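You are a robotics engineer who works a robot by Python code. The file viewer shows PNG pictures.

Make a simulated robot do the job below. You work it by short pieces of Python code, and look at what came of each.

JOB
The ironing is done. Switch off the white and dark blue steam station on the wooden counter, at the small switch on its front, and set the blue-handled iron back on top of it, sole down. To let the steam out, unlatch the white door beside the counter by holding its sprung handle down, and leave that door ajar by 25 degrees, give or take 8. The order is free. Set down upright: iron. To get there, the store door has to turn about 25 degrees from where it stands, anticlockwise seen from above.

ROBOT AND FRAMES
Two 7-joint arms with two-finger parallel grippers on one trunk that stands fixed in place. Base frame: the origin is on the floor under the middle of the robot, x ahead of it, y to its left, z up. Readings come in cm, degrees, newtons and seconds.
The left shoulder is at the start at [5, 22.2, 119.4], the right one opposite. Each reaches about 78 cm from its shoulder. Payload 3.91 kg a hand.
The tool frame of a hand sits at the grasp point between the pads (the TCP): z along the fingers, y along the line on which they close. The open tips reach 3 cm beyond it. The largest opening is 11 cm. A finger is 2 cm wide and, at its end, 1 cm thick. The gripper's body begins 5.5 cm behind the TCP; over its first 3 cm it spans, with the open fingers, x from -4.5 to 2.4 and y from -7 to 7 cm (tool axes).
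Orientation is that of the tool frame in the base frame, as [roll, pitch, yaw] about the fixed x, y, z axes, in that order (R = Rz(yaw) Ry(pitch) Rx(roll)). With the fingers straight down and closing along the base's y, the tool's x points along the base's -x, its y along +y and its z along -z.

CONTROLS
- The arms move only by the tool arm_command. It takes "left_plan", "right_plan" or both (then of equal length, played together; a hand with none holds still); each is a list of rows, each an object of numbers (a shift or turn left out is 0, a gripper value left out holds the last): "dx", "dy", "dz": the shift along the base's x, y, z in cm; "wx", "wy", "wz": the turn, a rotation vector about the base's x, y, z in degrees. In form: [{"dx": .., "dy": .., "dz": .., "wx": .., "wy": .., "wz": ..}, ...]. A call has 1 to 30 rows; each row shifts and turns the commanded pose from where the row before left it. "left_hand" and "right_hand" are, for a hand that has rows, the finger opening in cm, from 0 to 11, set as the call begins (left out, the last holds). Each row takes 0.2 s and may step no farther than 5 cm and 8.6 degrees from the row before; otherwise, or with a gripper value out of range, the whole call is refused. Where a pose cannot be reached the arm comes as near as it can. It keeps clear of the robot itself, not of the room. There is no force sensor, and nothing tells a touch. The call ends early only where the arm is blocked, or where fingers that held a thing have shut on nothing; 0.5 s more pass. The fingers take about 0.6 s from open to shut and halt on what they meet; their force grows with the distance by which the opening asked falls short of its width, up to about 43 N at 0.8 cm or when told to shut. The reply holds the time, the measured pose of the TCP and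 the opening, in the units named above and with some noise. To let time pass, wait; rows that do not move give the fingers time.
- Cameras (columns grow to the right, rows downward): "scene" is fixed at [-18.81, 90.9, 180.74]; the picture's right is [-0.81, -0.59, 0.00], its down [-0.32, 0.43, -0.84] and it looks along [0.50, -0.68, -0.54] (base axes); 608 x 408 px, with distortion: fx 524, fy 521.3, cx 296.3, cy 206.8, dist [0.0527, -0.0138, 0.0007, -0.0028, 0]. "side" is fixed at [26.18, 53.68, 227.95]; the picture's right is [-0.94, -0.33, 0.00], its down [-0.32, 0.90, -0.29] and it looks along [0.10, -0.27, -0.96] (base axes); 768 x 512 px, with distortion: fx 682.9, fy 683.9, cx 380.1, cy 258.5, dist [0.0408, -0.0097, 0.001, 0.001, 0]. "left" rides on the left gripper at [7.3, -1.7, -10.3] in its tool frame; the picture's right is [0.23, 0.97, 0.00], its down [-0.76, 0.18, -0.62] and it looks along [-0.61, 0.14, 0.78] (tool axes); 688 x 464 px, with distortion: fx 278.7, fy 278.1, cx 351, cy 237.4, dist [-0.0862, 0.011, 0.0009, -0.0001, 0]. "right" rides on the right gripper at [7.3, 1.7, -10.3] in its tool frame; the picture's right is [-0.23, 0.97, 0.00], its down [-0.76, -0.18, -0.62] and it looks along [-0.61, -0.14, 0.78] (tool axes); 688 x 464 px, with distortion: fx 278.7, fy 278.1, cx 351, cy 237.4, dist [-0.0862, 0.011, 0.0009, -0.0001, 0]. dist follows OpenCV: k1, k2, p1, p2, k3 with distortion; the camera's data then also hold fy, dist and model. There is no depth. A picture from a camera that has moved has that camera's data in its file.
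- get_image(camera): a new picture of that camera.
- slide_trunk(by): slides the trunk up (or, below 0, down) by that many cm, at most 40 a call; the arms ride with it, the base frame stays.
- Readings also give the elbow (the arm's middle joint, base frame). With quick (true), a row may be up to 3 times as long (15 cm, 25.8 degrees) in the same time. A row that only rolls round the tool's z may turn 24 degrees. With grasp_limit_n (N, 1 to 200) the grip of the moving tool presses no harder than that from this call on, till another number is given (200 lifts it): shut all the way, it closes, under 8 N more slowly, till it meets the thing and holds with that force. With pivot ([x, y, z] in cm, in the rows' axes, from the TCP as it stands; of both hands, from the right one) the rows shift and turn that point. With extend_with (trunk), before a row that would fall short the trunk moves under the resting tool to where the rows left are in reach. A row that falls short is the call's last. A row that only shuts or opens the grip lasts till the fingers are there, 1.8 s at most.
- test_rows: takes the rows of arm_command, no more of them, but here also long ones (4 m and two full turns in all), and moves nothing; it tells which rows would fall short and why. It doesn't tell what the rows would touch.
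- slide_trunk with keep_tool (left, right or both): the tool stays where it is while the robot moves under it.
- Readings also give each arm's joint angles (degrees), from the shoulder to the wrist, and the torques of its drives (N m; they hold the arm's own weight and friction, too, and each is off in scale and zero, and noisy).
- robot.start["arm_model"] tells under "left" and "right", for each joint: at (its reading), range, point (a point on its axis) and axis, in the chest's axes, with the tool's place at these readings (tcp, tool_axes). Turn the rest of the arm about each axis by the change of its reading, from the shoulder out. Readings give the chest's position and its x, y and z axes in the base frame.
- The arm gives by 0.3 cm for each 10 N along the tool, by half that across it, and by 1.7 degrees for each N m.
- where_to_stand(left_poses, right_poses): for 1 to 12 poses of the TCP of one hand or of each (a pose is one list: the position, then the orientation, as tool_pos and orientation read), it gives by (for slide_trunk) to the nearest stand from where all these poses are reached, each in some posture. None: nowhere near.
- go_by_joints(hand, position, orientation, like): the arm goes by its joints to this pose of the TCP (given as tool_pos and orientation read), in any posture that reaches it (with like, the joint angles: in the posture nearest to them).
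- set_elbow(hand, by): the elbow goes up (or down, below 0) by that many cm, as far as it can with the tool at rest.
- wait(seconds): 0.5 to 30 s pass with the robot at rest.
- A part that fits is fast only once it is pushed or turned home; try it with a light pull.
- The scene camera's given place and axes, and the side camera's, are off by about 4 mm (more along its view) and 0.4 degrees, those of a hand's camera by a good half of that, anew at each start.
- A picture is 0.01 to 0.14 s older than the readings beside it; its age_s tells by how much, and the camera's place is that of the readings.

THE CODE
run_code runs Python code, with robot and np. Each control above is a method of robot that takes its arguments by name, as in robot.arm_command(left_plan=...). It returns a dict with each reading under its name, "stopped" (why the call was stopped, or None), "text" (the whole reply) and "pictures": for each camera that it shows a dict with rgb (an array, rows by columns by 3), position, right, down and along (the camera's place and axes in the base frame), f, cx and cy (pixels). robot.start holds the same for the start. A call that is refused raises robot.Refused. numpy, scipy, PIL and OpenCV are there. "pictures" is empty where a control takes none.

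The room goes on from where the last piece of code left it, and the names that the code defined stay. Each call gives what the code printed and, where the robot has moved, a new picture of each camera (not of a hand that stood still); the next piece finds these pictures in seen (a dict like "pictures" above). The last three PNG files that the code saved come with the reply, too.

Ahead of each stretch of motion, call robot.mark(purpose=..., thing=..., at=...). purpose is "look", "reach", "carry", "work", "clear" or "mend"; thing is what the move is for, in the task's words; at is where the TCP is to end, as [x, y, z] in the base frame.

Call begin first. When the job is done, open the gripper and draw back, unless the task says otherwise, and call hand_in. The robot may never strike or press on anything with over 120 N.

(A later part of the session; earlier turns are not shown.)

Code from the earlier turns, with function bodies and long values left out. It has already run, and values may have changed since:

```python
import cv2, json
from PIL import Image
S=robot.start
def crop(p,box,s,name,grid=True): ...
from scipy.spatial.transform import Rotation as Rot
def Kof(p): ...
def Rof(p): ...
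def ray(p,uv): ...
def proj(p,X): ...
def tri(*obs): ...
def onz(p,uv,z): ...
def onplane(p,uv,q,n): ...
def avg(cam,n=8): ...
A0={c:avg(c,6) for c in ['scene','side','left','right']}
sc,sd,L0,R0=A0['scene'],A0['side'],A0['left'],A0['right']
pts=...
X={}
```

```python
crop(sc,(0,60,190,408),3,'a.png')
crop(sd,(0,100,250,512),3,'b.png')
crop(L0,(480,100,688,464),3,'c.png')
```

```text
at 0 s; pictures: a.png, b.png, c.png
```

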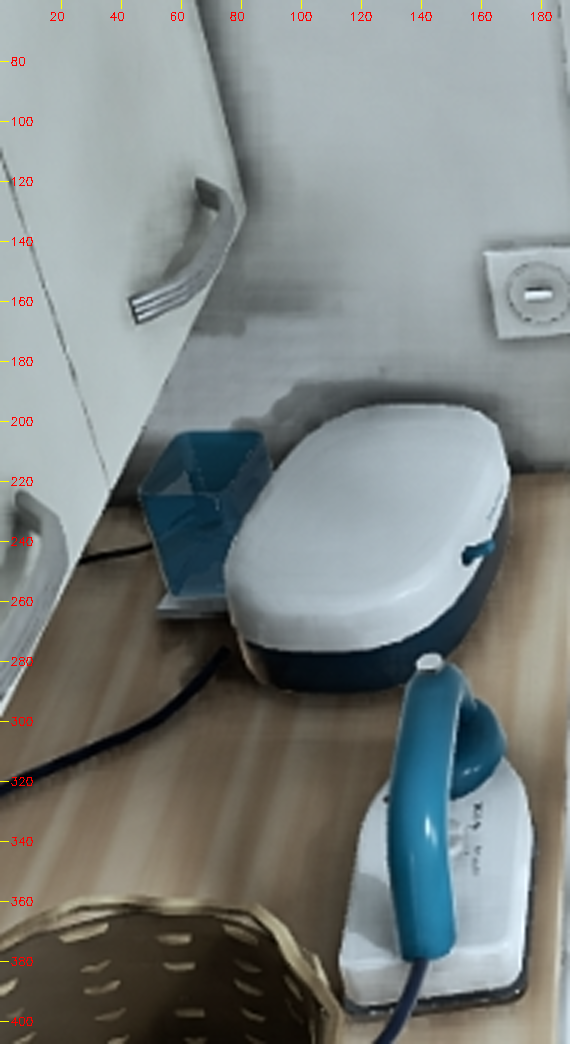

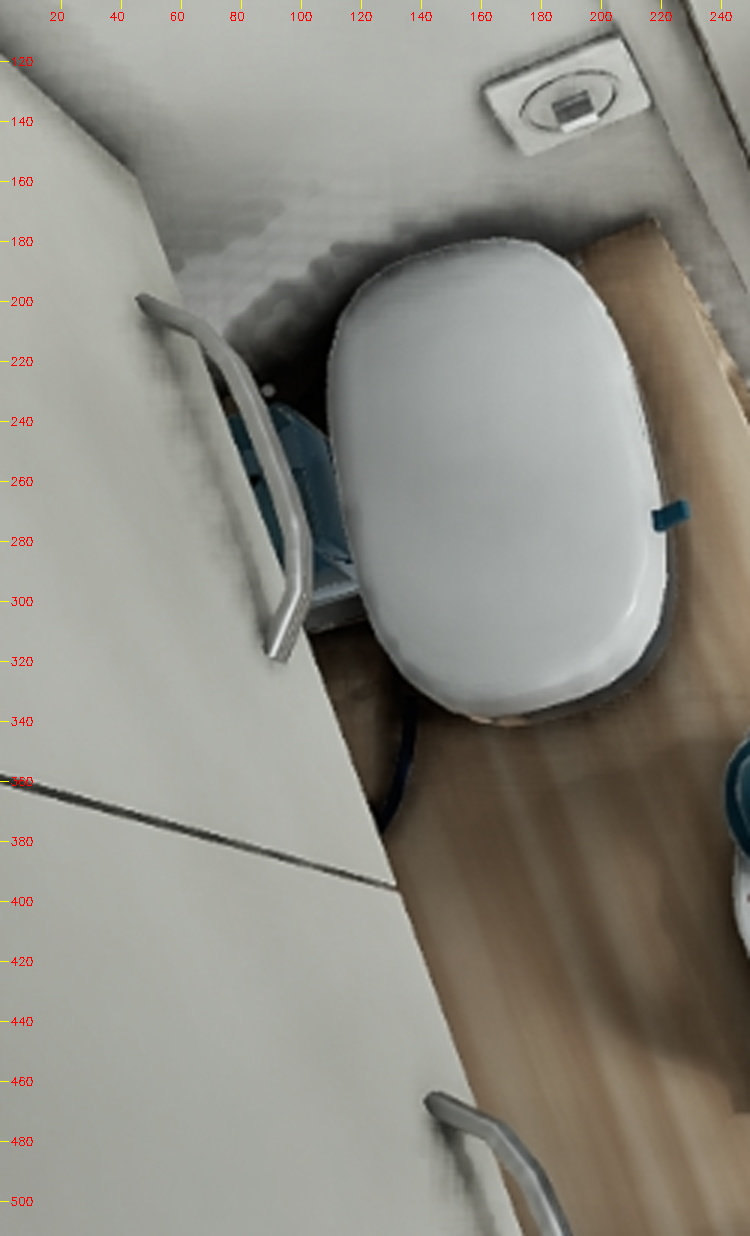

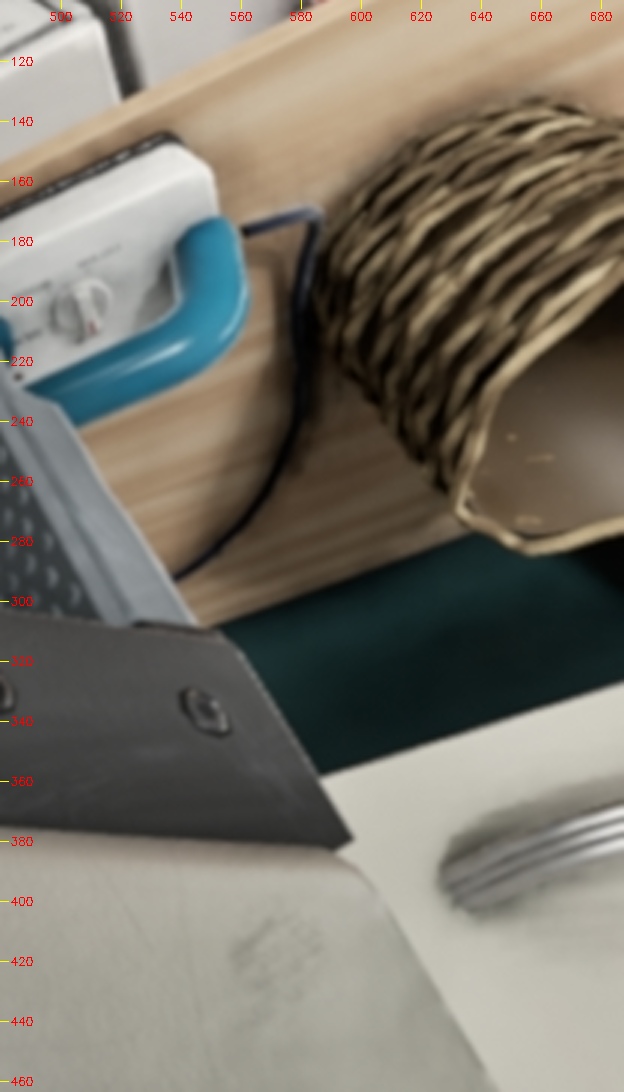

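```python
th=np.radians(44.8);U=np.array([np.cos(th),np.sin(th),0]);N=np.array([-np.sin(th),np.cos(th),0]);Z=np.array([0,0,1.])
RM=np.array([U,N,Z])
def room(p): return RM@np.array(p)
def base(r): return RM.T@np.array(r,float)
pts.update({
'cabcorner':[(sc,(81,129)),(sd,(45.5,159))],
'cabgap':[(sc,(36.5,222.5)),(sd,(132,395.5))],
'h1a':[(sc,(66,122)),(sd,(47,200))],
'h1b':[(sc,(44.5,163)),(sd,(91.5,319))],
'h2a':[(sc,(6,228)),(sd,(143,467)),(L0,(628,395))],
'reddot':[(sc,(128,326)),(sd,(250.6,399)),(L0,(485.6,225))],
'cordst':[(sc,(74,276)),(sd,(136,333))],
})
for k,o in pts.items():
    X[k],e=tri(*o);print(k,room(X[k]),e)
def ortho(p,z,a0,a1,b0,b1,s=12):
    # columns: a decreasing ; rows: b increasing
    aa,bb=np.meshgrid(np.arange(a1,a0,-1/s),np.arange(b0,b1,1/s))
    W=np.stack([aa,bb,np.full_like(aa,z)],-1).reshape(-1,3)@RM
    uv=proj(p,W).reshape(aa.shape+(2,)).astype(np.float32)
    im=cv2.remap(p['rgb'],uv[...,0],uv[...,1],cv2.INTER_CUBIC)
    for a in range(int(np.ceil(a0/5))*5,int(a1)+1,5):
        for b in range(int(np.ceil(b0/5))*5,int(b1)+1,5):
            cv2.circle(im,(int((a1-a)*s),int((b-b0)*s)),1,(255,0,0),-1)
        cv2.putText(im,str(a),(int((a1-a)*s)-8,12),0,0.4,(255,0,0),1)
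    for b in range(int(np.ceil(b0/5))*5,int(b1)+1,5): cv2.putText(im,str(b),(2,int((b-b0)*s)+4),0,0.4,(255,0,0),1)
    return im
Image.fromarray(np.hstack([ortho(sd,111,58,95,-48,-10,16),ortho(sc,111,58,95,-48,-10,16)])).save('a.png')
Image.fromarray(np.hstack([ortho(p,112.5,58,80,-15,20,20) for p in (sd,sc,L0)])).save('b.png')
crop(sc,(140,228,176,260),24,'c.png')
```

```text
plateTL [ 50.64 -43.89 115.17] [0.05, 0.05]
plateTR [ 46.19 -43.92 114.96] [0.0, 0.0]
plateBL [ 50.71 -44.04  90.65] [0.2, 0.13, 0.32]
plateBR [ 46.37 -43.21  91.77] [0.55, 0.17, 0.24, 0.4]
levertip [ 36.62 -37.85 107.85] [0.48, 0.16, 0.4]
leverroot [ 48.36 -43.24 107.07] [0.05, 0.05]
leverbend [ 48.37 -38.36 107.13] [0.03, 0.03]
swtip [ 66.62 -22.   110.5 ] [0.67, 0.37, 0.56]
swroot [ 68.7  -23.42 107.9 ] [0.06, 0.06]
countercorner [ 61.76 -45.87 100.34] [0.02, 0.02]
ironbutton [ 68.35  -2.84 114.95] [0.07, 0.07]
ironBR [ 63.32  13.32 102.28] [0.33, 0.5, 0.3]
ironBL [ 73.22  12.92 101.67] [0.05, 0.05]
irontip [ 68.13  -9.27 102.71] [0.13, 0.13]
cordroot [ 68.15  14.09 107.27] [0.26, 0.56, 0.39]
doorBL [ 54.5  -40.84  -2.73] [0.59, 0.36, 0.28]
doorBR [-34.5  -40.1    1.24] [0.74, 0.74]
doorBR2 [-34.34 -42.97   1.83] [0.72, 0.72]
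hingeLowBot [-36.   -42.78  14.51] [0.53, 0.53]
hingeLowTop [-38.9  -44.77  17.28] [0.88, 0.88]
cabcorner [ 84.23 -45.11 128.44] [0.05, 0.05]
cabgap [ 84.06  -4.31 128.81] [0.04, 0.04]
h1a [ 84.17 -34.72 134.66] [0.05, 0.05]
h1b [ 83.89 -15.09 134.86] [0.09, 0.09]
h2a [ 83.85   6.76 135.63] [0.32, 0.25, 0.26]
reddot [ 71.97   0.23 106.7 ] [0.24, 0.42, 0.3]
cordst [ 86.75 -20.9  103.22] [0.13, 0.13]
at 0 s; pictures: a.png, b.png, c.png
```

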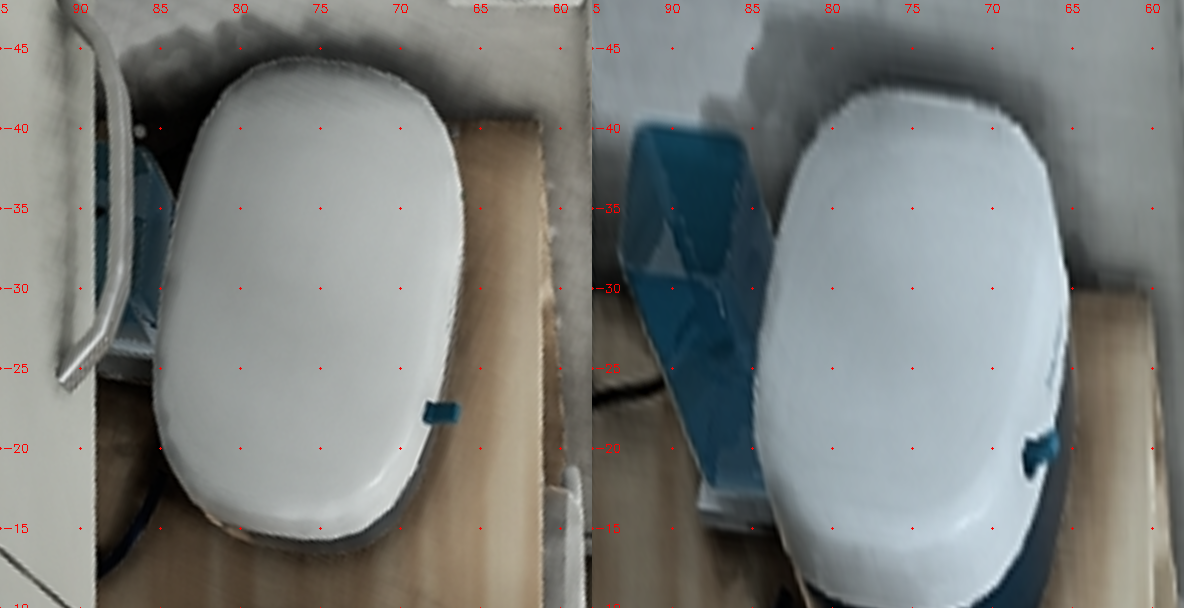

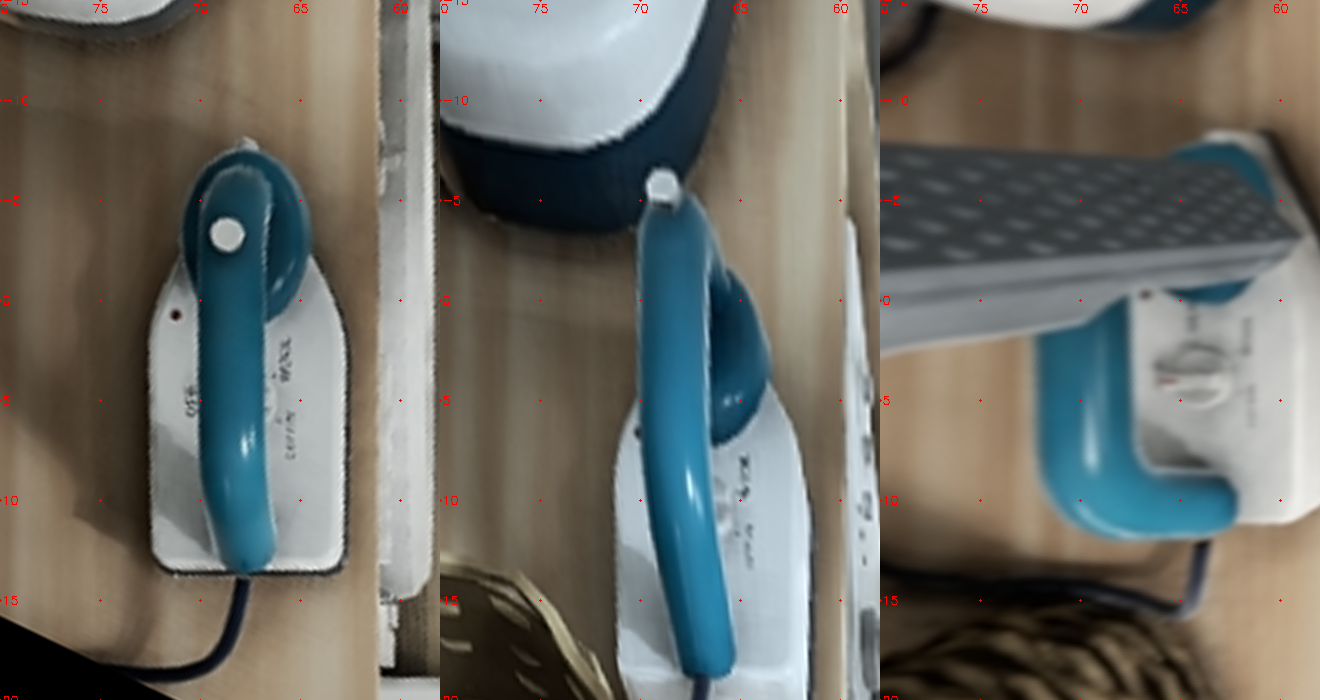

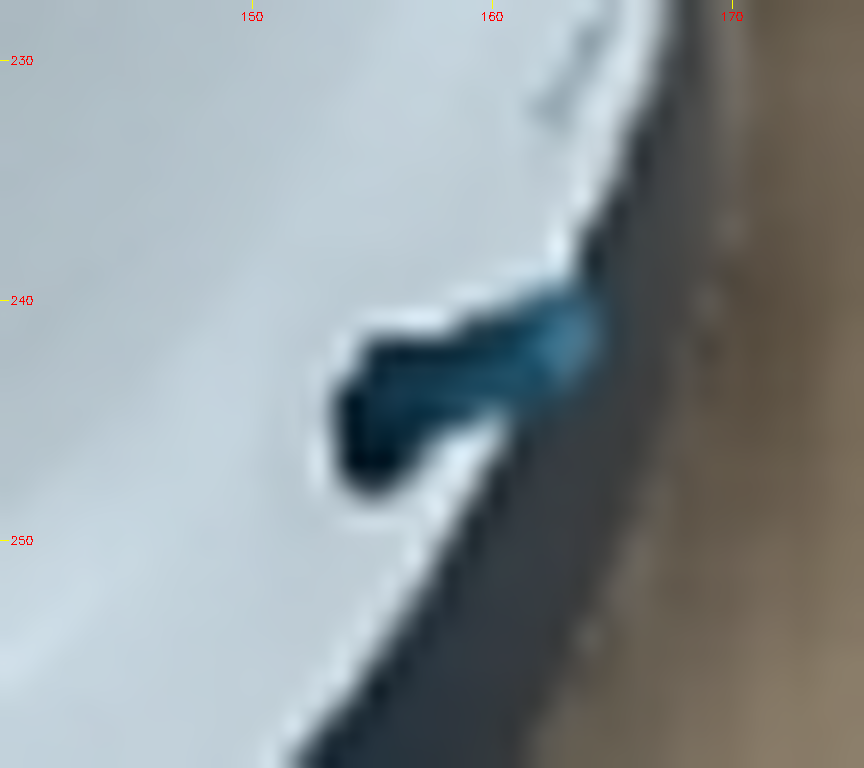

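```python
from scipy.optimize import least_squares
AM=S['arm_model']
def fk(side,q,chest=(0,0,119.45),full=False):
    m=AM[side];R=np.eye(3);t=np.zeros(3);P=[];Ax=[]
    for i in range(7):
        p=np.array(m['point'][i]);a=np.array(m['axis'][i]);a=a/np.linalg.norm(a)
        P.append(R@p+t+chest);Ax.append(R@a)
        Ri=Rot.from_rotvec(a*np.radians(q[i]-m['at'][i])).as_matrix()
        t=t+R@(p-Ri@p);R=R@Ri
    T=R@np.array(m['tcp'])+t+chest;Rt=R@np.array(m['tool_axes']).T
    return (T,Rt,np.array(P),np.array(Ax)) if full else (T,Rt)
def ik(side,T,Rt,q0,chest=(0,0,119.45),w=0.003):
    rg=np.array(AM[side]['range']);q0=np.clip(np.array(q0,float),rg[:,0]+.01,rg[:,1]-.01)
    def f(q):
        t,r=fk(side,q,chest);return np.r_[t-T,20*Rot.from_matrix(r@Rt.T).as_rotvec(),w*(q-q0)]
    s=least_squares(f,q0,bounds=(rg[:,0],rg[:,1]));return s.x,np.linalg.norm(s.fun[:6])
def Rz(d): return Rot.from_euler('z',d,degrees=True).as_matrix()
def ori(phi,psi,yaw=0):
    f,s=np.radians([phi,psi])
    z=np.array([np.cos(s)*np.sin(f),-np.sin(s),-np.cos(s)*np.cos(f)]);y=np.array([np.cos(f),0,np.sin(f)]);x=np.cross(y,z)
    return RM.T@Rz(yaw)@np.array([x,y,z]).T
def rpy(R): return Rot.from_matrix(R).as_euler('xyz',degrees=True)
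def Rrpy(o): return Rot.from_euler('xyz',o,degrees=True).as_matrix()
qL=S['left_joint angles'];qR=S['right_joint angles']
print(fk('left',qL,full=True)[2])
for ch in [119.45,123.9]:
  q=qL
  for nm,T,R in [('sw',(64.8,-22.8,111),ori(70,0)),('grasp',(68.2,3.7,112.5),ori(45,30)),('place',(75.7,-28,124),ori(45,30,-9)),('above',(75.7,-28,127),ori(45,30,-9)),('door',(41,-38.3,107),ori(45,35,-90)),('door24',(32.5,-7.3,107),ori(45,35,-66))]:
    q,e=ik('left',base(T),R,q,(0,0,ch));P=fk('left',q,(0,0,ch),True)[2]
    print(ch,nm,q.round(0),round(e,2),'elbow',room(P[3]).round(0),'wrist',room(P[5]).round(0))
print('basket', [room(onz(sc,(60,360),z)) for z in (112,116,120,124)],[room(onz(L0,(637,250),z)) for z in (112,116,120,124)])
print('basket', [room(onz(sc,(112,400),z)) for z in (112,116,120,124)],[room(onz(L0,(645,226),z)) for z in (112,116,120,124)])
print('dial',room(tri((sc,(150,338)),(L0,(509,202)))[0]))
```

```text
[[  5.    15.78 119.45]
 [  5.    22.22 119.45]
 [  7.46  27.12 126.5 ]
 [ 14.51  37.08 143.5 ]
 [ 21.06  32.92 148.87]
 [ 34.36  21.2  157.18]
 [ 34.36  21.2  151.68]]
119.45 sw [ 123.   19. -147.   89. -126.   74. -147.] 0.0 elbow [ 43.   1. 134.] wrist [ 47. -23. 118.]
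119.45 grasp [ 145.   89. -147.  116. -147.   54. -172.] 9.04 elbow [ 42.  32. 120.] wrist [ 53.   5. 119.]
119.45 place [ 129.   31. -147.   69. -112.   19. -172.] 7.0 elbow [ 44.   8. 135.] wrist [ 60. -16. 129.]
119.45 above [ 132.   31. -147.   68. -111.   20. -172.] 7.8 elbow [ 44.   8. 136.] wrist [ 60. -16. 131.]
119.45 door [ 115.   13. -147.   66. -155.  -53. -162.] 0.0 elbow [ 42.  -3. 130.] wrist [ 52. -27. 118.]
119.45 door24 [ 124.   72. -147.  144. -164.    7. -172.] 9.98 elbow [ 46.  25. 124.] wrist [ 36.   0. 113.]
123.9 sw [ 117.   18. -147.   87. -130.   74. -142.] 0.0 elbow [ 44.  -0. 135.] wrist [ 47. -23. 118.]
123.9 grasp [  -2.  126.  -30.  109. -135.    3. -165.] 0.02 elbow [ 38.  28. 141.] wrist [ 57.  13. 124.]
123.9 place [ -53.  147.   31.   70. -113.   14. -172.] 5.88 elbow [ 45.   8. 138.] wrist [ 61. -15. 130.]
123.9 above [ -50.  147.   31.   71. -113.   15. -172.] 6.65 elbow [ 45.   9. 139.] wrist [ 61. -15. 132.]
123.9 door [ -66.  147.   43.   92. -164.  -29. -168.] 7.13 elbow [ 47.   6. 133.] wrist [ 49. -19. 119.]
123.9 door24 [ -12.  124.  -15.  144. -164.  -13. -172.] 2.48 elbow [ 41.  26. 139.] wrist [ 40.   5. 120.]
basket [array([ 80.33,  12.24, 112.  ]), array([ 78.61,  16.05, 116.  ]), array([ 76.89,  19.86, 120.  ]), array([ 75.16,  23.68, 124.  ])] [array([ 89.22,  24.73, 112.  ]), array([ 83.05,  21.46, 116.  ]), array([ 76.88,  18.19, 120.  ]), array([ 70.71,  14.92, 124.  ])]
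basket [array([ 70.78,  21.66, 112.  ]), array([ 69.61,  24.92, 116.  ]), array([ 68.44,  28.19, 120.  ]), array([ 67.28,  31.45, 124.  ])] [array([ 83.12,  25.77, 112.  ]), array([ 77.61,  22.38, 116.  ]), array([ 72.11,  19.  , 120.  ]), array([ 66.61,  15.61, 124.  ])]
dial [ 67.5    5.37 108.11]
at 0 s; pictures: none, as the robot has not moved
```

```python
def wrap(a): return (np.array(a)+180)%360-180
def angabout(ax,v0,v1):
    v0=v0-ax*(ax@v0);v1=v1-ax*(ax@v1);return np.degrees(np.arctan2(ax@np.cross(v0,v1),v0@v1))
Z0={s:fk(s,np.zeros(7),(0,0,0),True) for s in AM}
for s in AM: print(Z0[s])
```

```text
(array([  5.  ,  22.22, -77.56]), array([[-1., -0., -0.],
       [-0.,  1., -0.],
       [ 0., -0., -1.]]), array([[  5.  ,  15.78,   0.  ],
       [  5.  ,  22.22,   0.  ],
       [  5.01,  22.23,  -8.93],
       [  7.01,  22.22, -29.76],
       [  5.  ,  22.22, -38.98],
       [  5.01,  22.22, -58.56],
       [  5.01,  22.22, -64.06]]), array([[ 0., -1.,  0.],
       [ 1.,  0., -0.],
       [ 0.,  0.,  1.],
       [ 0., -1.,  0.],
       [ 0.,  0.,  1.],
       [ 0., -1.,  0.],
       [ 0.,  0.,  1.]]))
(array([  4.98, -22.22, -77.57]), array([[-1.,  0., -0.],
       [ 0.,  1.,  0.],
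       [ 0.,  0., -1.]]), array([[  5.  , -15.78,   0.  ],
       [  5.  , -22.22,   0.  ],
       [  5.  , -22.22,  -8.93],
       [  6.99, -22.23, -29.76],
       [  4.99, -22.22, -38.98],
       [  4.99, -22.21, -58.57],
       [  4.99, -22.22, -64.07]]), array([[ 0., -1.,  0.],
       [-1.,  0.,  0.],
       [ 0.,  0., -1.],
       [ 0., -1., -0.],
       [-0.,  0., -1.],
       [ 0., -1., -0.],
       [-0.,  0., -1.]]))
at 0 s; pictures: none, as the robot has not moved
```

```python
def rv(ax,d): return Rot.from_rotvec(np.array(ax,float)*np.radians(d)).as_matrix()
def ikall(side,T,Rt,ch=119.45,sws=np.arange(-180,180,5),marg=0):
    sg=1 if side=='left' else -1
    Sh=np.array([5,22.22*sg,ch]);W=np.array(T)-19*Rt[:,2];d=W-Sh;D=np.linalg.norm(d);dh=d/D
    e0=np.array([2,0,-29.76]);f0=np.array([-2,0,-28.8]);l1,l2=np.linalg.norm(e0),np.linalg.norm(f0)
    c=(D*D-l1*l1-l2*l2)/(2*l1*l2)
    if abs(c)>1: return []
    q4=np.degrees(np.arccos(c))+np.degrees(np.arctan2(2,29.76)+np.arctan2(2,28.8))
    R4=rv([0,-1,0],q4);w0=e0+R4@f0
    al=(l1*l1-l2*l2+D*D)/(2*D);r=np.sqrt(l1*l1-al*al)
    dn=-Z+dh*dh[2];dn/=np.linalg.norm(dn);out=np.cross(dh,dn)*sg
    rg=np.array(AM[side]['range']);res=[]
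    def fr(a,b):
        a=a/np.linalg.norm(a);b=b-a*(a@b);b/=np.linalg.norm(b);return np.array([a,b,np.cross(a,b)]).T
    for sw in sws:
        E=al*dh+r*(np.cos(np.radians(sw))*dn+np.sin(np.radians(sw))*out)
        R3=fr(d,E)@fr(w0,e0).T
        a,b,c=Rot.from_matrix(R3).as_euler('YXZ',degrees=True)
        Rw=(R3@R4).T@Rt@np.diag([-1,1,-1.])
        e,f,g=Rot.from_matrix(Rw).as_euler('ZYZ',degrees=True)
        for s3 in [(a,b,c),(a+180,180-b,c+180)]:
            for s7 in [(e,f,g),(e+180,-f,g+180)]:
                q=wrap([-s3[0],sg*s3[1],sg*s3[2],q4,sg*s7[0],-s7[1],sg*s7[2]])
                m=np.minimum(q-rg[:,0],rg[:,1]-q).min()
                if m>=marg: res.append((sw,q,m,E+Sh))
    return res
import warnings;warnings.filterwarnings('ignore')
T,R=fk('left',qL)
for r in ikall('left',T,R,marg=-1,sws=np.arange(-180,180,10)): print(r[0],r[1].round(0),np.linalg.norm(fk('left',r[1])[0]-T).round(2))
FL=np.diag([-1,-1,1.])
for fl in [0,1]:
  for nm,T,R in [('sw',(64.8,-22.8,111),ori(70,0)),('grasp',(68.2,3.7,112.5),ori(45,30)),('place',(75.7,-28,124),ori(45,30,-9)),('door',(41,-38.3,107),ori(45,35,-90)),('door24',(32.5,-7.3,107),ori(45,35,-66))]:
    print(fl,nm)
    for r in ikall('left',base(T),R@FL if fl else R,123.9,sws=np.arange(-180,180,30)): print('   ',r[0],r[1].round(0),room(r[3]).round(0))
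```

```text
120 [ 163.   32. -124.   79.  144. -114.   40.] 0.01
120 [ 163.   32. -124.   79.  -36.  114. -140.] 0.01
120 [ -17.  148.   56.   79.  144. -114.   40.] 0.02
120 [ -17.  148.   56.   79.  -36.  114. -140.] 0.01
130 [ 168.   28. -135.   79.  150. -111.   34.] 0.01
130 [ 168.   28. -135.   79.  -30.  111. -146.] 0.01
0 sw
    0 [ 39.  -4.  -5.  87. -50. -74. -49.] [ 32.  -4. 102.]
    0 [ 39.  -4.  -5.  87. 130.  74. 131.] [ 32.  -4. 102.]
    30 [ 45.  15. -28.  87. -31. -88. -33.] [ 39.   2. 105.]
    30 [ 45.  15. -28.  87. 149.  88. 147.] [ 39.   2. 105.]
    60 [ 59.  30. -56.  87.  -8. -95. -13.] [ 45.   5. 111.]
    90 [ 83.  36. -91.  87.  15. -94.   8.] [ 48.   6. 121.]
    120 [ 105.   29. -126.   87.   36.  -85.   26.] [ 47.   3. 130.]
    120 [ 105.   29. -126.   87. -144.   85. -154.] [ 47.   3. 130.]
0 grasp
    -180 [153.  25. 140. 109. -75. -32. 161.] [ 38.  13. 147.]
    -180 [153.  25. 140. 109. 105.  32. -19.] [ 38.  13. 147.]
    -150 [135.   9. 127. 109. 114.  56.  -7.] [ 39.   1. 144.]
    -120 [114.  -3. 110. 109. 126.  77.   6.] [ 39.  -7. 135.]
    -90 [  90.   -7.   90.  109.  -38.  -95. -157.] [ 39. -10. 124.]
    -90 [ 90.  -7.  90. 109. 142.  95.  23.] [ 39. -10. 124.]
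    -60 [  67.   -3.   70.  109.  -17. -107. -135.] [ 39.  -7. 113.]
    -60 [ 67.  -3.  70. 109. 163. 107.  45.] [ 39.  -7. 113.]
    -30 [  46.    9.   53.  109.    8. -108. -109.] [ 39.   1. 104.]
    0 [  28.   26.   40.  109.   32. -100.  -85.] [ 39.  13. 101.]
    0 [  28.   26.   40.  109. -148.  100.   95.] [ 39.  13. 101.]
    30 [ 11.  45.  32. 109.  49. -84. -66.] [ 38.  24. 104.]
    30 [  11.   45.   32.  109. -131.   84.  114.] [ 38.  24. 104.]
    60 [-12.  66.  33. 109.  62. -63. -52.] [ 38.  32. 113.]
    60 [ -12.   66.   33.  109. -118.   63.  128.] [ 38.  32. 113.]
    90 [ 89.  99. -88. 109.  72. -40. -40.] [ 38.  35. 124.]
    90 [  89.   99.  -88.  109. -108.   40.  140.] [ 38.  35. 124.]
    120 [ 12. 114. -32. 109.  77. -16. -26.] [ 38.  32. 135.]
    120 [  12.  114.  -32.  109. -103.   16.  154.] [ 38.  32. 135.]
    150 [-10. 135. -32. 109. -72.  -8. 141.] [ 38.  24. 144.]
    150 [-10. 135. -32. 109. 108.   8. -39.] [ 38.  24. 144.]
0 place
    -150 [ 120.    1.  145.   42. -116.  -40. -108.] [ 39.  -5. 137.]
    -150 [120.   1. 145.  42.  64.  40.  72.] [ 39.  -5. 137.]
    -120 [ 112.   -6.  117.   42.  -86.  -50. -111.] [ 38.  -8. 134.]
    -120 [112.  -6. 117.  42.  94.  50.  69.] [ 38.  -8. 134.]
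    -90 [ 101.   -8.   87.   42.  -60.  -61. -108.] [ 38. -10. 130.]
    -90 [101.  -8.  87.  42. 120.  61.  72.] [ 38. -10. 130.]
    -60 [ 91.  -5.  58.  42. -36. -69. -99.] [ 40.  -9. 126.]
    -60 [ 91.  -5.  58.  42. 144.  69.  81.] [ 40.  -9. 126.]
    -30 [ 84.   3.  30.  42. -11. -73. -89.] [ 42.  -7. 123.]
    0 [ 81.  13.   2.  42.  13. -73. -78.] [ 44.  -4. 121.]
    30 [ 83.  23. -27.  42.  38. -68. -67.] [ 47.   0. 123.]
    30 [  83.   23.  -27.   42. -142.   68.  113.] [ 47.   0. 123.]
    60 [ 91.  31. -59.  42.  62. -60. -59.] [ 48.   3. 126.]
    60 [  91.   31.  -59.   42. -118.   60.  121.] [ 48.   3. 126.]
    90 [104.  33. -93.  42.  89. -49. -56.] [ 47.   5. 130.]
    90 [104.  33. -93.  42. -91.  49. 124.] [ 47.   5. 130.]
    120 [ 115.   30. -127.   42.  119.  -39.  -60.] [ 46.   4. 134.]
    120 [ 115.   30. -127.   42.  -61.   39.  120.] [ 46.   4. 134.]
0 door
    -30 [  54.  -20.   23.   65.   27. -111. -138.] [ 30. -11. 109.]
    -30 [  54.  -20.   23.   65. -153.  111.   42.] [ 30. -11. 109.]
    0 [  52.   -4.   -3.   65.   56. -101. -125.] [ 35.  -7. 107.]
    0 [  52.   -4.   -3.   65. -124.  101.   55.] [ 35.  -7. 107.]
    30 [  56.   11.  -29.   65.   81.  -86. -119.] [ 40.  -2. 109.]
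    30 [ 56.  11. -29.  65. -99.  86.  61.] [ 40.  -2. 109.]
    60 [  67.   22.  -58.   65.  107.  -69. -121.] [ 45.   0. 114.]
    60 [ 67.  22. -58.  65. -73.  69.  59.] [ 45.   0. 114.]
    90 [  84.   26.  -91.   65.  137.  -56. -130.] [ 47.   1. 121.]
    90 [ 84.  26. -91.  65. -43.  56.  50.] [ 47.   1. 121.]
    120 [ 100.   22. -123.   65.   -6.   49.   31.] [ 46.  -1. 128.]
0 door24
1 sw
    0 [ 39.  -4.  -5.  87. -50. -74. 131.] [ 32.  -4. 102.]
    0 [ 39.  -4.  -5.  87. 130.  74. -49.] [ 32.  -4. 102.]
    30 [ 45.  15. -28.  87. -31. -88. 147.] [ 39.   2. 105.]
    30 [ 45.  15. -28.  87. 149.  88. -33.] [ 39.   2. 105.]
    60 [ 59.  30. -56.  87.  -8. -95. 167.] [ 45.   5. 111.]
    120 [ 105.   29. -126.   87.   36.  -85. -154.] [ 47.   3. 130.]
    120 [ 105.   29. -126.   87. -144.   85.   26.] [ 47.   3. 130.]
1 grasp
    -180 [153.  25. 140. 109. -75. -32. -19.] [ 38.  13. 147.]
    -180 [153.  25. 140. 109. 105.  32. 161.] [ 38.  13. 147.]
    -150 [135.   9. 127. 109. -66. -56.  -7.] [ 39.   1. 144.]
    -120 [114.  -3. 110. 109. -54. -77.   6.] [ 39.  -7. 135.]
    -90 [ 90.  -7.  90. 109. -38. -95.  23.] [ 39. -10. 124.]
    -90 [  90.   -7.   90.  109.  142.   95. -157.] [ 39. -10. 124.]
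    -60 [  67.   -3.   70.  109.  -17. -107.   45.] [ 39.  -7. 113.]
    -60 [  67.   -3.   70.  109.  163.  107. -135.] [ 39.  -7. 113.]
    -30 [  46.    9.   53.  109.    8. -108.   71.] [ 39.   1. 104.]
    0 [  28.   26.   40.  109.   32. -100.   95.] [ 39.  13. 101.]
    0 [  28.   26.   40.  109. -148.  100.  -85.] [ 39.  13. 101.]
    30 [ 11.  45.  32. 109.  49. -84. 114.] [ 38.  24. 104.]
    30 [  11.   45.   32.  109. -131.   84.  -66.] [ 38.  24. 104.]
    60 [-12.  66.  33. 109.  62. -63. 128.] [ 38.  32. 113.]
    60 [ -12.   66.   33.  109. -118.   63.  -52.] [ 38.  32. 113.]
    90 [ 89.  99. -88. 109.  72. -40. 140.] [ 38.  35. 124.]
    90 [  89.   99.  -88.  109. -108.   40.  -40.] [ 38.  35. 124.]
    120 [ 12. 114. -32. 109.  77. -16. 154.] [ 38.  32. 135.]
    120 [  12.  114.  -32.  109. -103.   16.  -26.] [ 38.  32. 135.]
    150 [-10. 135. -32. 109. -72.  -8. -39.] [ 38.  24. 144.]
    150 [-10. 135. -32. 109. 108.   8. 141.] [ 38.  24. 144.]
1 place
    -150 [ 120.    1.  145.   42. -116.  -40.   72.] [ 39.  -5. 137.]
    -150 [ 120.    1.  145.   42.   64.   40. -108.] [ 39.  -5. 137.]
    -120 [112.  -6. 117.  42. -86. -50.  69.] [ 38.  -8. 134.]
    -120 [ 112.   -6.  117.   42.   94.   50. -111.] [ 38.  -8. 134.]
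    -90 [101.  -8.  87.  42. -60. -61.  72.] [ 38. -10. 130.]
    -90 [ 101.   -8.   87.   42.  120.   61. -108.] [ 38. -10. 130.]
    -60 [ 91.  -5.  58.  42. -36. -69.  81.] [ 40.  -9. 126.]
    -60 [ 91.  -5.  58.  42. 144.  69. -99.] [ 40.  -9. 126.]
    -30 [ 84.   3.  30.  42. -11. -73.  91.] [ 42.  -7. 123.]
    0 [ 81.  13.   2.  42.  13. -73. 102.] [ 44.  -4. 121.]
    30 [ 83.  23. -27.  42.  38. -68. 113.] [ 47.   0. 123.]
    30 [  83.   23.  -27.   42. -142.   68.  -67.] [ 47.   0. 123.]
    60 [ 91.  31. -59.  42.  62. -60. 121.] [ 48.   3. 126.]
    60 [  91.   31.  -59.   42. -118.   60.  -59.] [ 48.   3. 126.]
    90 [104.  33. -93.  42.  89. -49. 124.] [ 47.   5. 130.]
    90 [104.  33. -93.  42. -91.  49. -56.] [ 47.   5. 130.]
    120 [ 115.   30. -127.   42.  119.  -39.  120.] [ 46.   4. 134.]
    120 [ 115.   30. -127.   42.  -61.   39.  -60.] [ 46.   4. 134.]
1 door
    -30 [  54.  -20.   23.   65.   27. -111.   42.] [ 30. -11. 109.]
    -30 [  54.  -20.   23.   65. -153.  111. -138.] [ 30. -11. 109.]
    0 [  52.   -4.   -3.   65.   56. -101.   55.] [ 35.  -7. 107.]
    0 [  52.   -4.   -3.   65. -124.  101. -125.] [ 35.  -7. 107.]
    30 [ 56.  11. -29.  65.  81. -86.  61.] [ 40.  -2. 109.]
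    30 [  56.   11.  -29.   65.  -99.   86. -119.] [ 40.  -2. 109.]
    60 [ 67.  22. -58.  65. 107. -69.  59.] [ 45.   0. 114.]
    60 [  67.   22.  -58.   65.  -73.   69. -121.] [ 45.   0. 114.]
    90 [ 84.  26. -91.  65. 137. -56.  50.] [ 47.   1. 121.]
    90 [  84.   26.  -91.   65.  -43.   56. -130.] [ 47.   1. 121.]
    120 [ 100.   22. -123.   65.   -6.   49. -149.] [ 46.  -1. 128.]
1 door24
at 0 s; pictures: none, as the robot has not moved
```

```python
HINGE=np.array([-36.2,-42.7,0]);PIV=np.array([48.4,-38.3,107.1])
def doorpose(phi,psi,r,lev,ang,back=0,fl=1):
    R=RM@ori(phi,psi,-90)@(FL if fl else np.eye(3))
    T=PIV+np.array([-r,0,0])-back*R[:,2]
    Rl=rv([0,1,0],-lev);T=PIV+Rl@(T-PIV);R=Rl@R
    Rd=Rz(ang);T=HINGE+Rd@(T-HINGE);R=Rd@R
    return base(T),RM.T@R
print(room(doorpose(40,30,8,40,0)[0]))
for ch in [119.45,123.9]:
 for phi in [20,30,40]:
  for psi in [20,30,40]:
    T,R=doorpose(phi,psi,7.5,0,24,1)
    rs=[r for r in ikall('left',T,R,ch,sws=np.arange(-30,130,10)) if r[1][5]>0]
    W=T-19*R[:,2]
    print(ch,phi,psi,W.round(1),np.linalg.norm(W-[5,22.2,ch]).round(1),[r[0] for r in rs], (lambda r:(r[0],r[1].round(0),r[3].round(0)))(max(rs,key=lambda r:r[2])) if rs else None)
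```

```text
[ 42.27 -38.3  101.96]
119.45 20 20 [ 24.7  26.4 124.8] 20.8 [] None
119.45 20 30 [ 26.3  29.1 123.4] 22.7 [np.int64(40), np.int64(50), np.int64(60), np.int64(70), np.int64(80), np.int64(90), np.int64(90), np.int64(100), np.int64(110), np.int64(120)] (np.int64(40), array([ 23.,  46.,   4., 142., -81., 107., -51.]), array([ 15.,  44., 101.]))
119.45 20 40 [ 27.9  31.5 121.5] 24.9 [np.int64(30), np.int64(40), np.int64(50), np.int64(60), np.int64(70), np.int64(80), np.int64(90), np.int64(100), np.int64(110), np.int64(120)] (np.int64(40), array([ 16.,  46.,   8., 138., -75., 102., -58.]), array([ 13.,  44., 100.]))
119.45 30 20 [ 21.9  27.4 123.4] 18.1 [] None
119.45 30 30 [ 23.7  30.1 122.1] 20.5 [] None
119.45 30 40 [ 25.7  32.4 120.4] 23.1 [np.int64(30), np.int64(40), np.int64(50), np.int64(60), np.int64(70), np.int64(80), np.int64(90), np.int64(100), np.int64(110), np.int64(120)] (np.int64(30), array([ 11.,  36.,  17., 142., -80., 106., -66.]), array([11., 40., 97.]))
119.45 40 20 [ 19.4  28.4 121.5] 15.8 [] None
119.45 40 30 [ 21.4  31.  120.4] 18.7 [] None
119.45 40 40 [ 23.6  33.2 118.8] 21.7 [] None
123.9 20 20 [ 24.7  26.4 124.8] 20.1 [] None
123.9 20 30 [ 26.3  29.1 123.4] 22.4 [np.int64(30), np.int64(40), np.int64(50), np.int64(60), np.int64(70), np.int64(80), np.int64(90), np.int64(100), np.int64(110), np.int64(120)] (np.int64(40), array([ 11.,  43.,   6., 143., -90., 105., -60.]), array([ 11.,  42., 103.]))
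123.9 20 40 [ 27.9  31.5 121.5] 24.9 [np.int64(30), np.int64(40), np.int64(50), np.int64(60), np.int64(70), np.int64(80), np.int64(90), np.int64(100), np.int64(110), np.int64(120)] (np.int64(40), array([  6.,  42.,   9., 138., -83., 102., -66.]), array([  9.,  42., 102.]))
123.9 30 20 [ 21.9  27.4 123.4] 17.7 [] None
123.9 30 30 [ 23.7  30.1 122.1] 20.4 [] None
123.9 30 40 [ 25.7  32.4 120.4] 23.3 [np.int64(20), np.int64(30), np.int64(40), np.int64(50), np.int64(60), np.int64(70), np.int64(80), np.int64(90), np.int64(90), np.int64(100), np.int64(110), np.int64(120)] (np.int64(30), array([  1.,  32.,  18., 141., -88., 105., -76.]), array([ 7., 38., 99.]))
123.9 40 20 [ 19.4  28.4 121.5] 15.9 [] None
123.9 40 30 [ 21.4  31.  120.4] 19.0 [] None
123.9 40 40 [ 23.6  33.2 118.8] 22.2 [np.int64(20), np.int64(30), np.int64(40), np.int64(50), np.int64(60), np.int64(70), np.int64(80), np.int64(90), np.int64(90), np.int64(100), np.int64(110), np.int64(120)] (np.int64(20), array([ -2.,  20.,  25., 143., -92., 108., -87.]), array([ 6., 33., 96.]))
at 0 s; pictures: none, as the robot has not moved
```

```python
def oriH(h,p,roll=0):
    h,p=np.radians([h,p]);z=np.array([np.cos(p)*np.cos(h),np.cos(p)*np.sin(h),-np.sin(p)]);x=np.array([-np.sin(p)*np.cos(h),-np.sin(p)*np.sin(h),-np.cos(p)])
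    return RM.T@np.array([x,np.cross(z,x),z]).T@Rz(roll)
def rows_from(poses):
    out=[]
    for (T0,Ra),(T1,Rb) in zip(poses[:-1],poses[1:]):
        d=T1-T0;w=np.degrees(Rot.from_matrix(Rb@Ra.T).as_rotvec())
        out.append(dict(dx=float(d[0]),dy=float(d[1]),dz=float(d[2]),wx=float(w[0]),wy=float(w[1]),wz=float(w[2])))
    return out
def line(T0,Ra,T1,Rb,n,ease=True):
    w=Rot.from_matrix(Rb@Ra.T).as_rotvec();s=np.linspace(0,1,n+1)
    if ease: s=.5*s+.5*(3*s*s-2*s**3)
    return [(T0+(T1-T0)*k,Rot.from_rotvec(w*k).as_matrix()@Ra) for k in s]
Rsw=oriH(-25,22)
Tpre=base((63.5,-21.3,112.5))-Rsw@np.array([1,0,3])
for r in ikall('left',Tpre,Rsw,sws=np.arange(0,130,15)):
    if r[1][5]>0: print(r[0],r[1].round(0),room(r[3]).round(0))
qpre=[r for r in ikall('left',Tpre,Rsw,sws=[60]) if r[1][5]>0][0][1]
for s in np.linspace(0,1,11):
    T,R,P,_=fk('left',np.array(qL)*(1-s)+qpre*s,full=True);print(room(T).round(0),room(P[3]).round(0),room(P[5]).round(0))
TL=np.array(S['left_tool_pos']);RL=Rrpy(S['left_orientation'])
print(robot.test_rows(left_plan=rows_from(line(TL,RL,Tpre,Rsw,14)))['text'])
ps=[(Tpre,Rsw),(base((68.2,3.7,112.5)),ori(48,28)@FL),(base((75.7,-28,127)),ori(48,28,-9)@FL),doorpose(28,45,7,0,0,1),doorpose(28,45,7,40,0,1),doorpose(28,45,7,40,5,1),doorpose(28,45,7,0,25,1)]
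print(robot.where_to_stand(left_poses=[list(map(float,np.r_[T,rpy(R)])) for T,R in ps])['text'])
# rail size
Rr=Rrpy(S['right_orientation']);Tr=np.array(S['right_tool_pos'])
for uv in [(146,308),(562,253),(107,382),(618,322)]: print(Rr.T@(onplane(R0,uv,Tr+2.4*Rr[:,0],Rr[:,0])-Tr))
for uv in [(456,157),(470,154),(481,161),(496,178),(511,178),(572,245)]: print('f',Rr.T@(onplane(R0,uv,Tr+1*Rr[:,0],Rr[:,0])-Tr))
```

```text
0 [  39.    1.    1.  111.  163.   84. -171.] [34. -2. 98.]
75 [  73.   53.  -65.  111. -160.   83. -109.] [ 49.  15. 115.]
90 [  94.   55.  -90.  111. -154.   78.  -97.] [ 49.  16. 121.]
105 [ 114.   53. -115.  111. -149.   72.  -86.] [ 48.  15. 127.]
120 [ 129.   46. -136.  111. -145.   65.  -74.] [ 46.  14. 132.]
120 [ -51.  134.   44.  111. -145.   65.  -74.] [ 46.  14. 132.]
Traceback (most recent call last):
  File "code12", line 19, in <module>
    qpre=[r for r in ikall('left',Tpre,Rsw,sws=[60]) if r[1][5]>0][0][1]
         ~~~~~~~~~~~~~~~~~~~~~~~~~~~~~~~~~~~~~~~~~~~~~~~~~~~~~~~~~^^^
IndexError: list index out of range
at 0 s; pictures: none, as the robot has not moved
```

```python
Rsw=oriH(-12,68)
Tpre=base((63.5,-21.8,113.5))-Rsw@np.array([0,0,3])
for r in ikall('left',Tpre,Rsw,sws=np.arange(0,130,15)):
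    if r[1][5]>0: print(r[0],r[1].round(0),room(r[3]).round(0))
for r in ikall('left',base((66.6,-22.8,108))-Rsw@np.array([0,0,3]),Rsw,sws=np.arange(0,130,30)):
    if r[1][5]>0: print('end',r[0],r[1].round(0),room(r[3]).round(0))
qpre=[r for r in ikall('left',Tpre,Rsw,sws=[45]) if r[1][5]>0][0][1]
for s in np.linspace(0,1,11):
    T,R,P,_=fk('left',np.array(qL)*(1-s)+qpre*s,full=True);print(room(T).round(0),room(P[3]).round(0),room(P[5]).round(0))
TL=np.array(S['left_tool_pos']);RL=Rrpy(S['left_orientation'])
print(robot.test_rows(left_plan=rows_from(line(TL,RL,Tpre,Rsw,14)))['text'])
ps=[(Tpre,Rsw),(base((68.2,3.7,112.5)),ori(48,28)@FL),(base((75.7,-28,127)),ori(48,28,-9)@FL),doorpose(28,45,7,0,0,1),doorpose(28,45,7,40,0,1),doorpose(28,45,7,40,5,1),doorpose(28,45,7,0,25,1)]
print(robot.where_to_stand(left_poses=[list(map(float,np.r_[T,rpy(R)])) for T,R in ps])['text'])
Rr=Rrpy(S['right_orientation']);Tr=np.array(S['right_tool_pos'])
for uv in [(146,308),(562,253),(107,382),(618,322)]: print(Rr.T@(onplane(R0,uv,Tr+2.4*Rr[:,0],Rr[:,0])-Tr))
for uv in [(456,157),(470,154),(481,161),(496,178),(511,178),(572,245)]: print('f',Rr.T@(onplane(R0,uv,Tr+1*Rr[:,0],Rr[:,0])-Tr))
```

```text
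60 [  88.   32.  -55.   68. -127.  109. -124.] [ 48.   4. 120.]
75 [  97.   35.  -73.   68. -113.  102. -120.] [ 48.   6. 123.]
90 [ 107.   37.  -91.   68. -100.   94. -117.] [ 48.   7. 127.]
105 [ 117.   35. -109.   68.  -88.   85. -117.] [ 46.   7. 131.]
105 [ -63.  145.   71.   68.  -88.   85. -117.] [ 46.   7. 131.]
120 [ 126.   31. -127.   68.  -76.   77. -118.] [ 45.   7. 134.]
end 30 [  73.   19.  -25.   62. -159.  110. -141.] [ 45.  -1. 113.]
end 60 [  83.   30.  -56.   62. -130.  101. -128.] [ 48.   3. 117.]
end 90 [ 100.   35.  -91.   62. -104.   87. -121.] [ 48.   5. 124.]
end 120 [ 117.   30. -126.   62.  -78.   72. -121.] [ 46.   5. 131.]
Traceback (most recent call last):
  File "code13", line 8, in <module>
    qpre=[r for r in ikall('left',Tpre,Rsw,sws=[45]) if r[1][5]>0][0][1]
         ~~~~~~~~~~~~~~~~~~~~~~~~~~~~~~~~~~~~~~~~~~~~~~~~~~~~~~~~~^^^
IndexError: list index out of range
at 0 s; pictures: none, as the robot has not moved
```

```python
Rsw=oriH(-12,66)
Tpre=base((63.5,-21.8,113.0))-Rsw@np.array([0,0,3])
qpre=[r for r in ikall('left',Tpre,Rsw,sws=[70]) if r[1][5]>0][0][1];print(qpre)
for s in np.linspace(0,1,11):
    T,R,P,_=fk('left',np.array(qL)*(1-s)+qpre*s,full=True);print(room(T).round(0),room(P[3]).round(0),room(P[5]).round(0))
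TL=np.array(S['left_tool_pos']);RL=Rrpy(S['left_orientation'])
print(robot.test_rows(left_plan=rows_from(line(TL,RL,Tpre,Rsw,14)))['text'])
ps=[(Tpre,Rsw),(base((68.2,3.7,112.5)),ori(48,28)@FL),(base((75.7,-28,127)),ori(48,28,-9)@FL),doorpose(28,45,7,0,0,1),doorpose(28,45,7,40,0,1),doorpose(28,45,7,40,5,1),doorpose(28,45,7,0,25,1)]
print(robot.where_to_stand(left_poses=[list(map(float,np.r_[T,rpy(R)])) for T,R in ps])['text'])
print(robot.test_rows(left_plan=rows_from([(TL,RL)]+ps)))
Rr=Rrpy(S['right_orientation']);Tr=np.array(S['right_tool_pos'])
for uv in [(146,308),(562,253),(107,382),(618,322)]: print(Rr.T@(onplane(R0,uv,Tr+2.4*Rr[:,0],Rr[:,0])-Tr))
for uv in [(456,157),(470,154),(481,161),(496,178),(511,178),(572,245)]: print('f',Rr.T@(onplane(R0,uv,Tr+1*Rr[:,0],Rr[:,0])-Tr))
```

```text
[  92.43   35.37  -66.14   71.55 -119.31  103.95 -119.67]
[ 39.  -9. 138.] [ 36.  16. 143.] [ 39.  -9. 157.]
[ 42. -11. 136.] [ 38.  14. 142.] [ 41. -11. 155.]
[ 44. -13. 135.] [ 40.  13. 141.] [ 42. -13. 154.]
[ 46. -15. 133.] [ 42.  11. 139.] [ 43. -15. 152.]
[ 48. -17. 131.] [ 43.  10. 137.] [ 45. -16. 149.]
[ 51. -19. 129.] [ 45.   8. 135.] [ 46. -18. 147.]
[ 53. -20. 126.] [ 46.   7. 132.] [ 48. -19. 145.]
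[ 55. -21. 124.] [ 47.   7. 130.] [ 50. -19. 142.]
[ 58. -22. 121.] [ 47.   6. 127.] [ 51. -20. 139.]
[ 60. -22. 119.] [ 48.   6. 124.] [ 53. -20. 136.]
[ 62. -22. 116.] [ 48.   6. 121.] [ 55. -20. 133.]
every row is in reach
by: None
{'stopped': None, 'text': 'every row is in reach', 'every row is in reach': '', 'pictures': {}}
[ 2.4  -5.78 -5.42]
[ 2.4   5.43 -5.79]
[ 2.4  -5.49 -7.68]
[ 2.4   5.42 -7.66]
f [1.   5.57 2.93]
f [1.   6.28 2.96]
f [1.   6.48 2.  ]
f [1.   6.46 0.24]
f [1.   7.   0.02]
f [ 1.    6.92 -4.29]
at 0 s; pictures: scene, side
```

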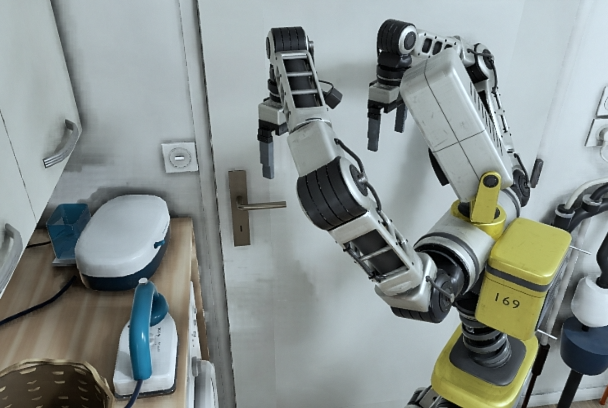

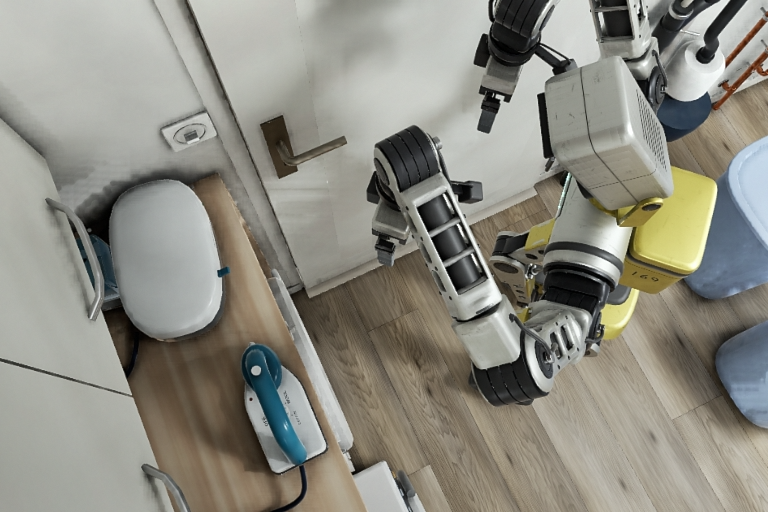

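```python
Tpre=base((64.8,-22.4,114.3))-Rsw@np.array([0,0,3])
cur=[TL,RL];LOG=[]
def go(poses,**k):
    r=robot.arm_command(left_plan=rows_from(poses),**k);cur[:]=poses[-1];LOG.append(r)
    T=np.array(r['left_tool_pos']);R=Rrpy(r['left_orientation'])
    print('stopped',r['stopped'],'room',room(T),'err',room(T-cur[0]),np.degrees(RM@Rot.from_matrix(R@cur[1].T).as_rotvec()),'w',r['left_width'])
    print(' q',r['left_joint angles'],'tq',r['left_joint torques'],'elbow',room(r['left_elbow']),'chest',r['chest position'],'Relbow',r['right_elbow'])
    return r
robot.mark(purpose='reach',thing='small switch of the steam station',at=Tpre.tolist())
r=go(line(TL,RL,Tpre,Rsw,12),left_hand=0)
```

```text
stopped None room [ 63.72 -22.21 117.  ] err [ 0.12 -0.07 -0.04] [0.15 0.27 0.34] w 0.0
 q [124.6, 29.9, -125.5, 64.6, -77.2, 77.0, -119.4] tq [13.56, -1.86, 4.15, -2.81, -0.43, -0.26, -0.03] elbow [ 45.08   5.74 133.66] chest [0.02, -0.06, 119.52] Relbow [20.18, -30.94, 143.76]
at 3 s; pictures: scene, left, side
```

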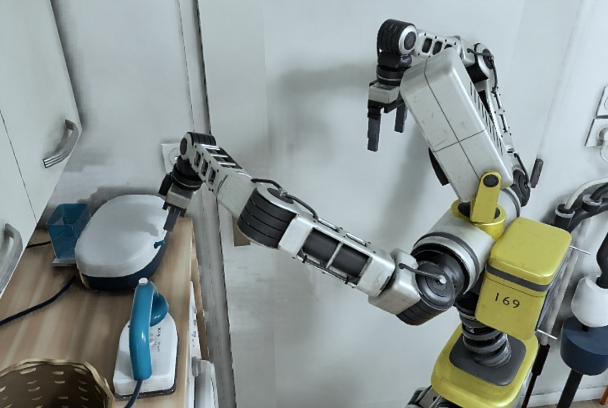

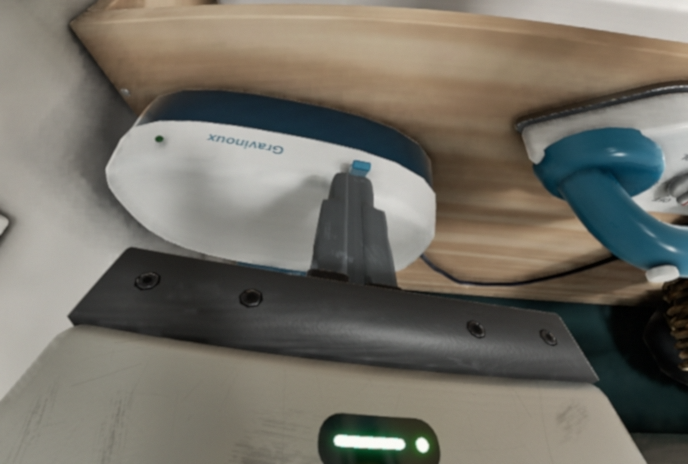

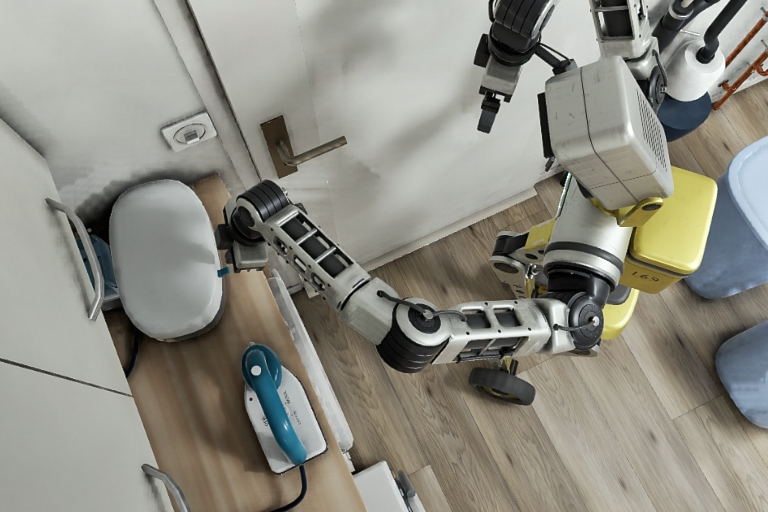

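```python
A1={c:avg(c,6) for c in ['scene','side','left']};L1=A1['left']
crop(L1,(335,145,390,195),16,'a.png')
crop(L1,(90,70,450,290),4,'b.png')
crop(L1,(490,70,688,310),5,'c.png')
print(L1['rgb'][136:143,156:163].reshape(7,-1))
```

```text
[[124 132 120  96 109  94  76  92  74  67  85  66  76  91  74  97 109  95
  126 133 123]
 [ 79  94  77  50  72  50  38  63  38  34  61  35  37  61  37  50  70  51
   83  96  82]
 [ 49  69  48  30  58  30  27  59  29  26  59  28  26  56  28  31  57  32
   58  76  58]
 [ 44  64  43  28  55  29  28  59  30  30  63  33  31  62  34  36  61  37
   62  80  62]
 [ 63  78  62  39  60  40  35  59  36  40  65  41  43  67  44  53  73  53
   80  94  80]
 [102 110 100  76  88  75  64  78  64  65  80  65  71  86  70  85  97  84
  104 112 102]
 [139 142 136 122 127 119 111 117 109 106 113 104 110 116 108 118 124 116
  125 129 123]]
at 3 s; pictures: a.png, b.png, c.png
```

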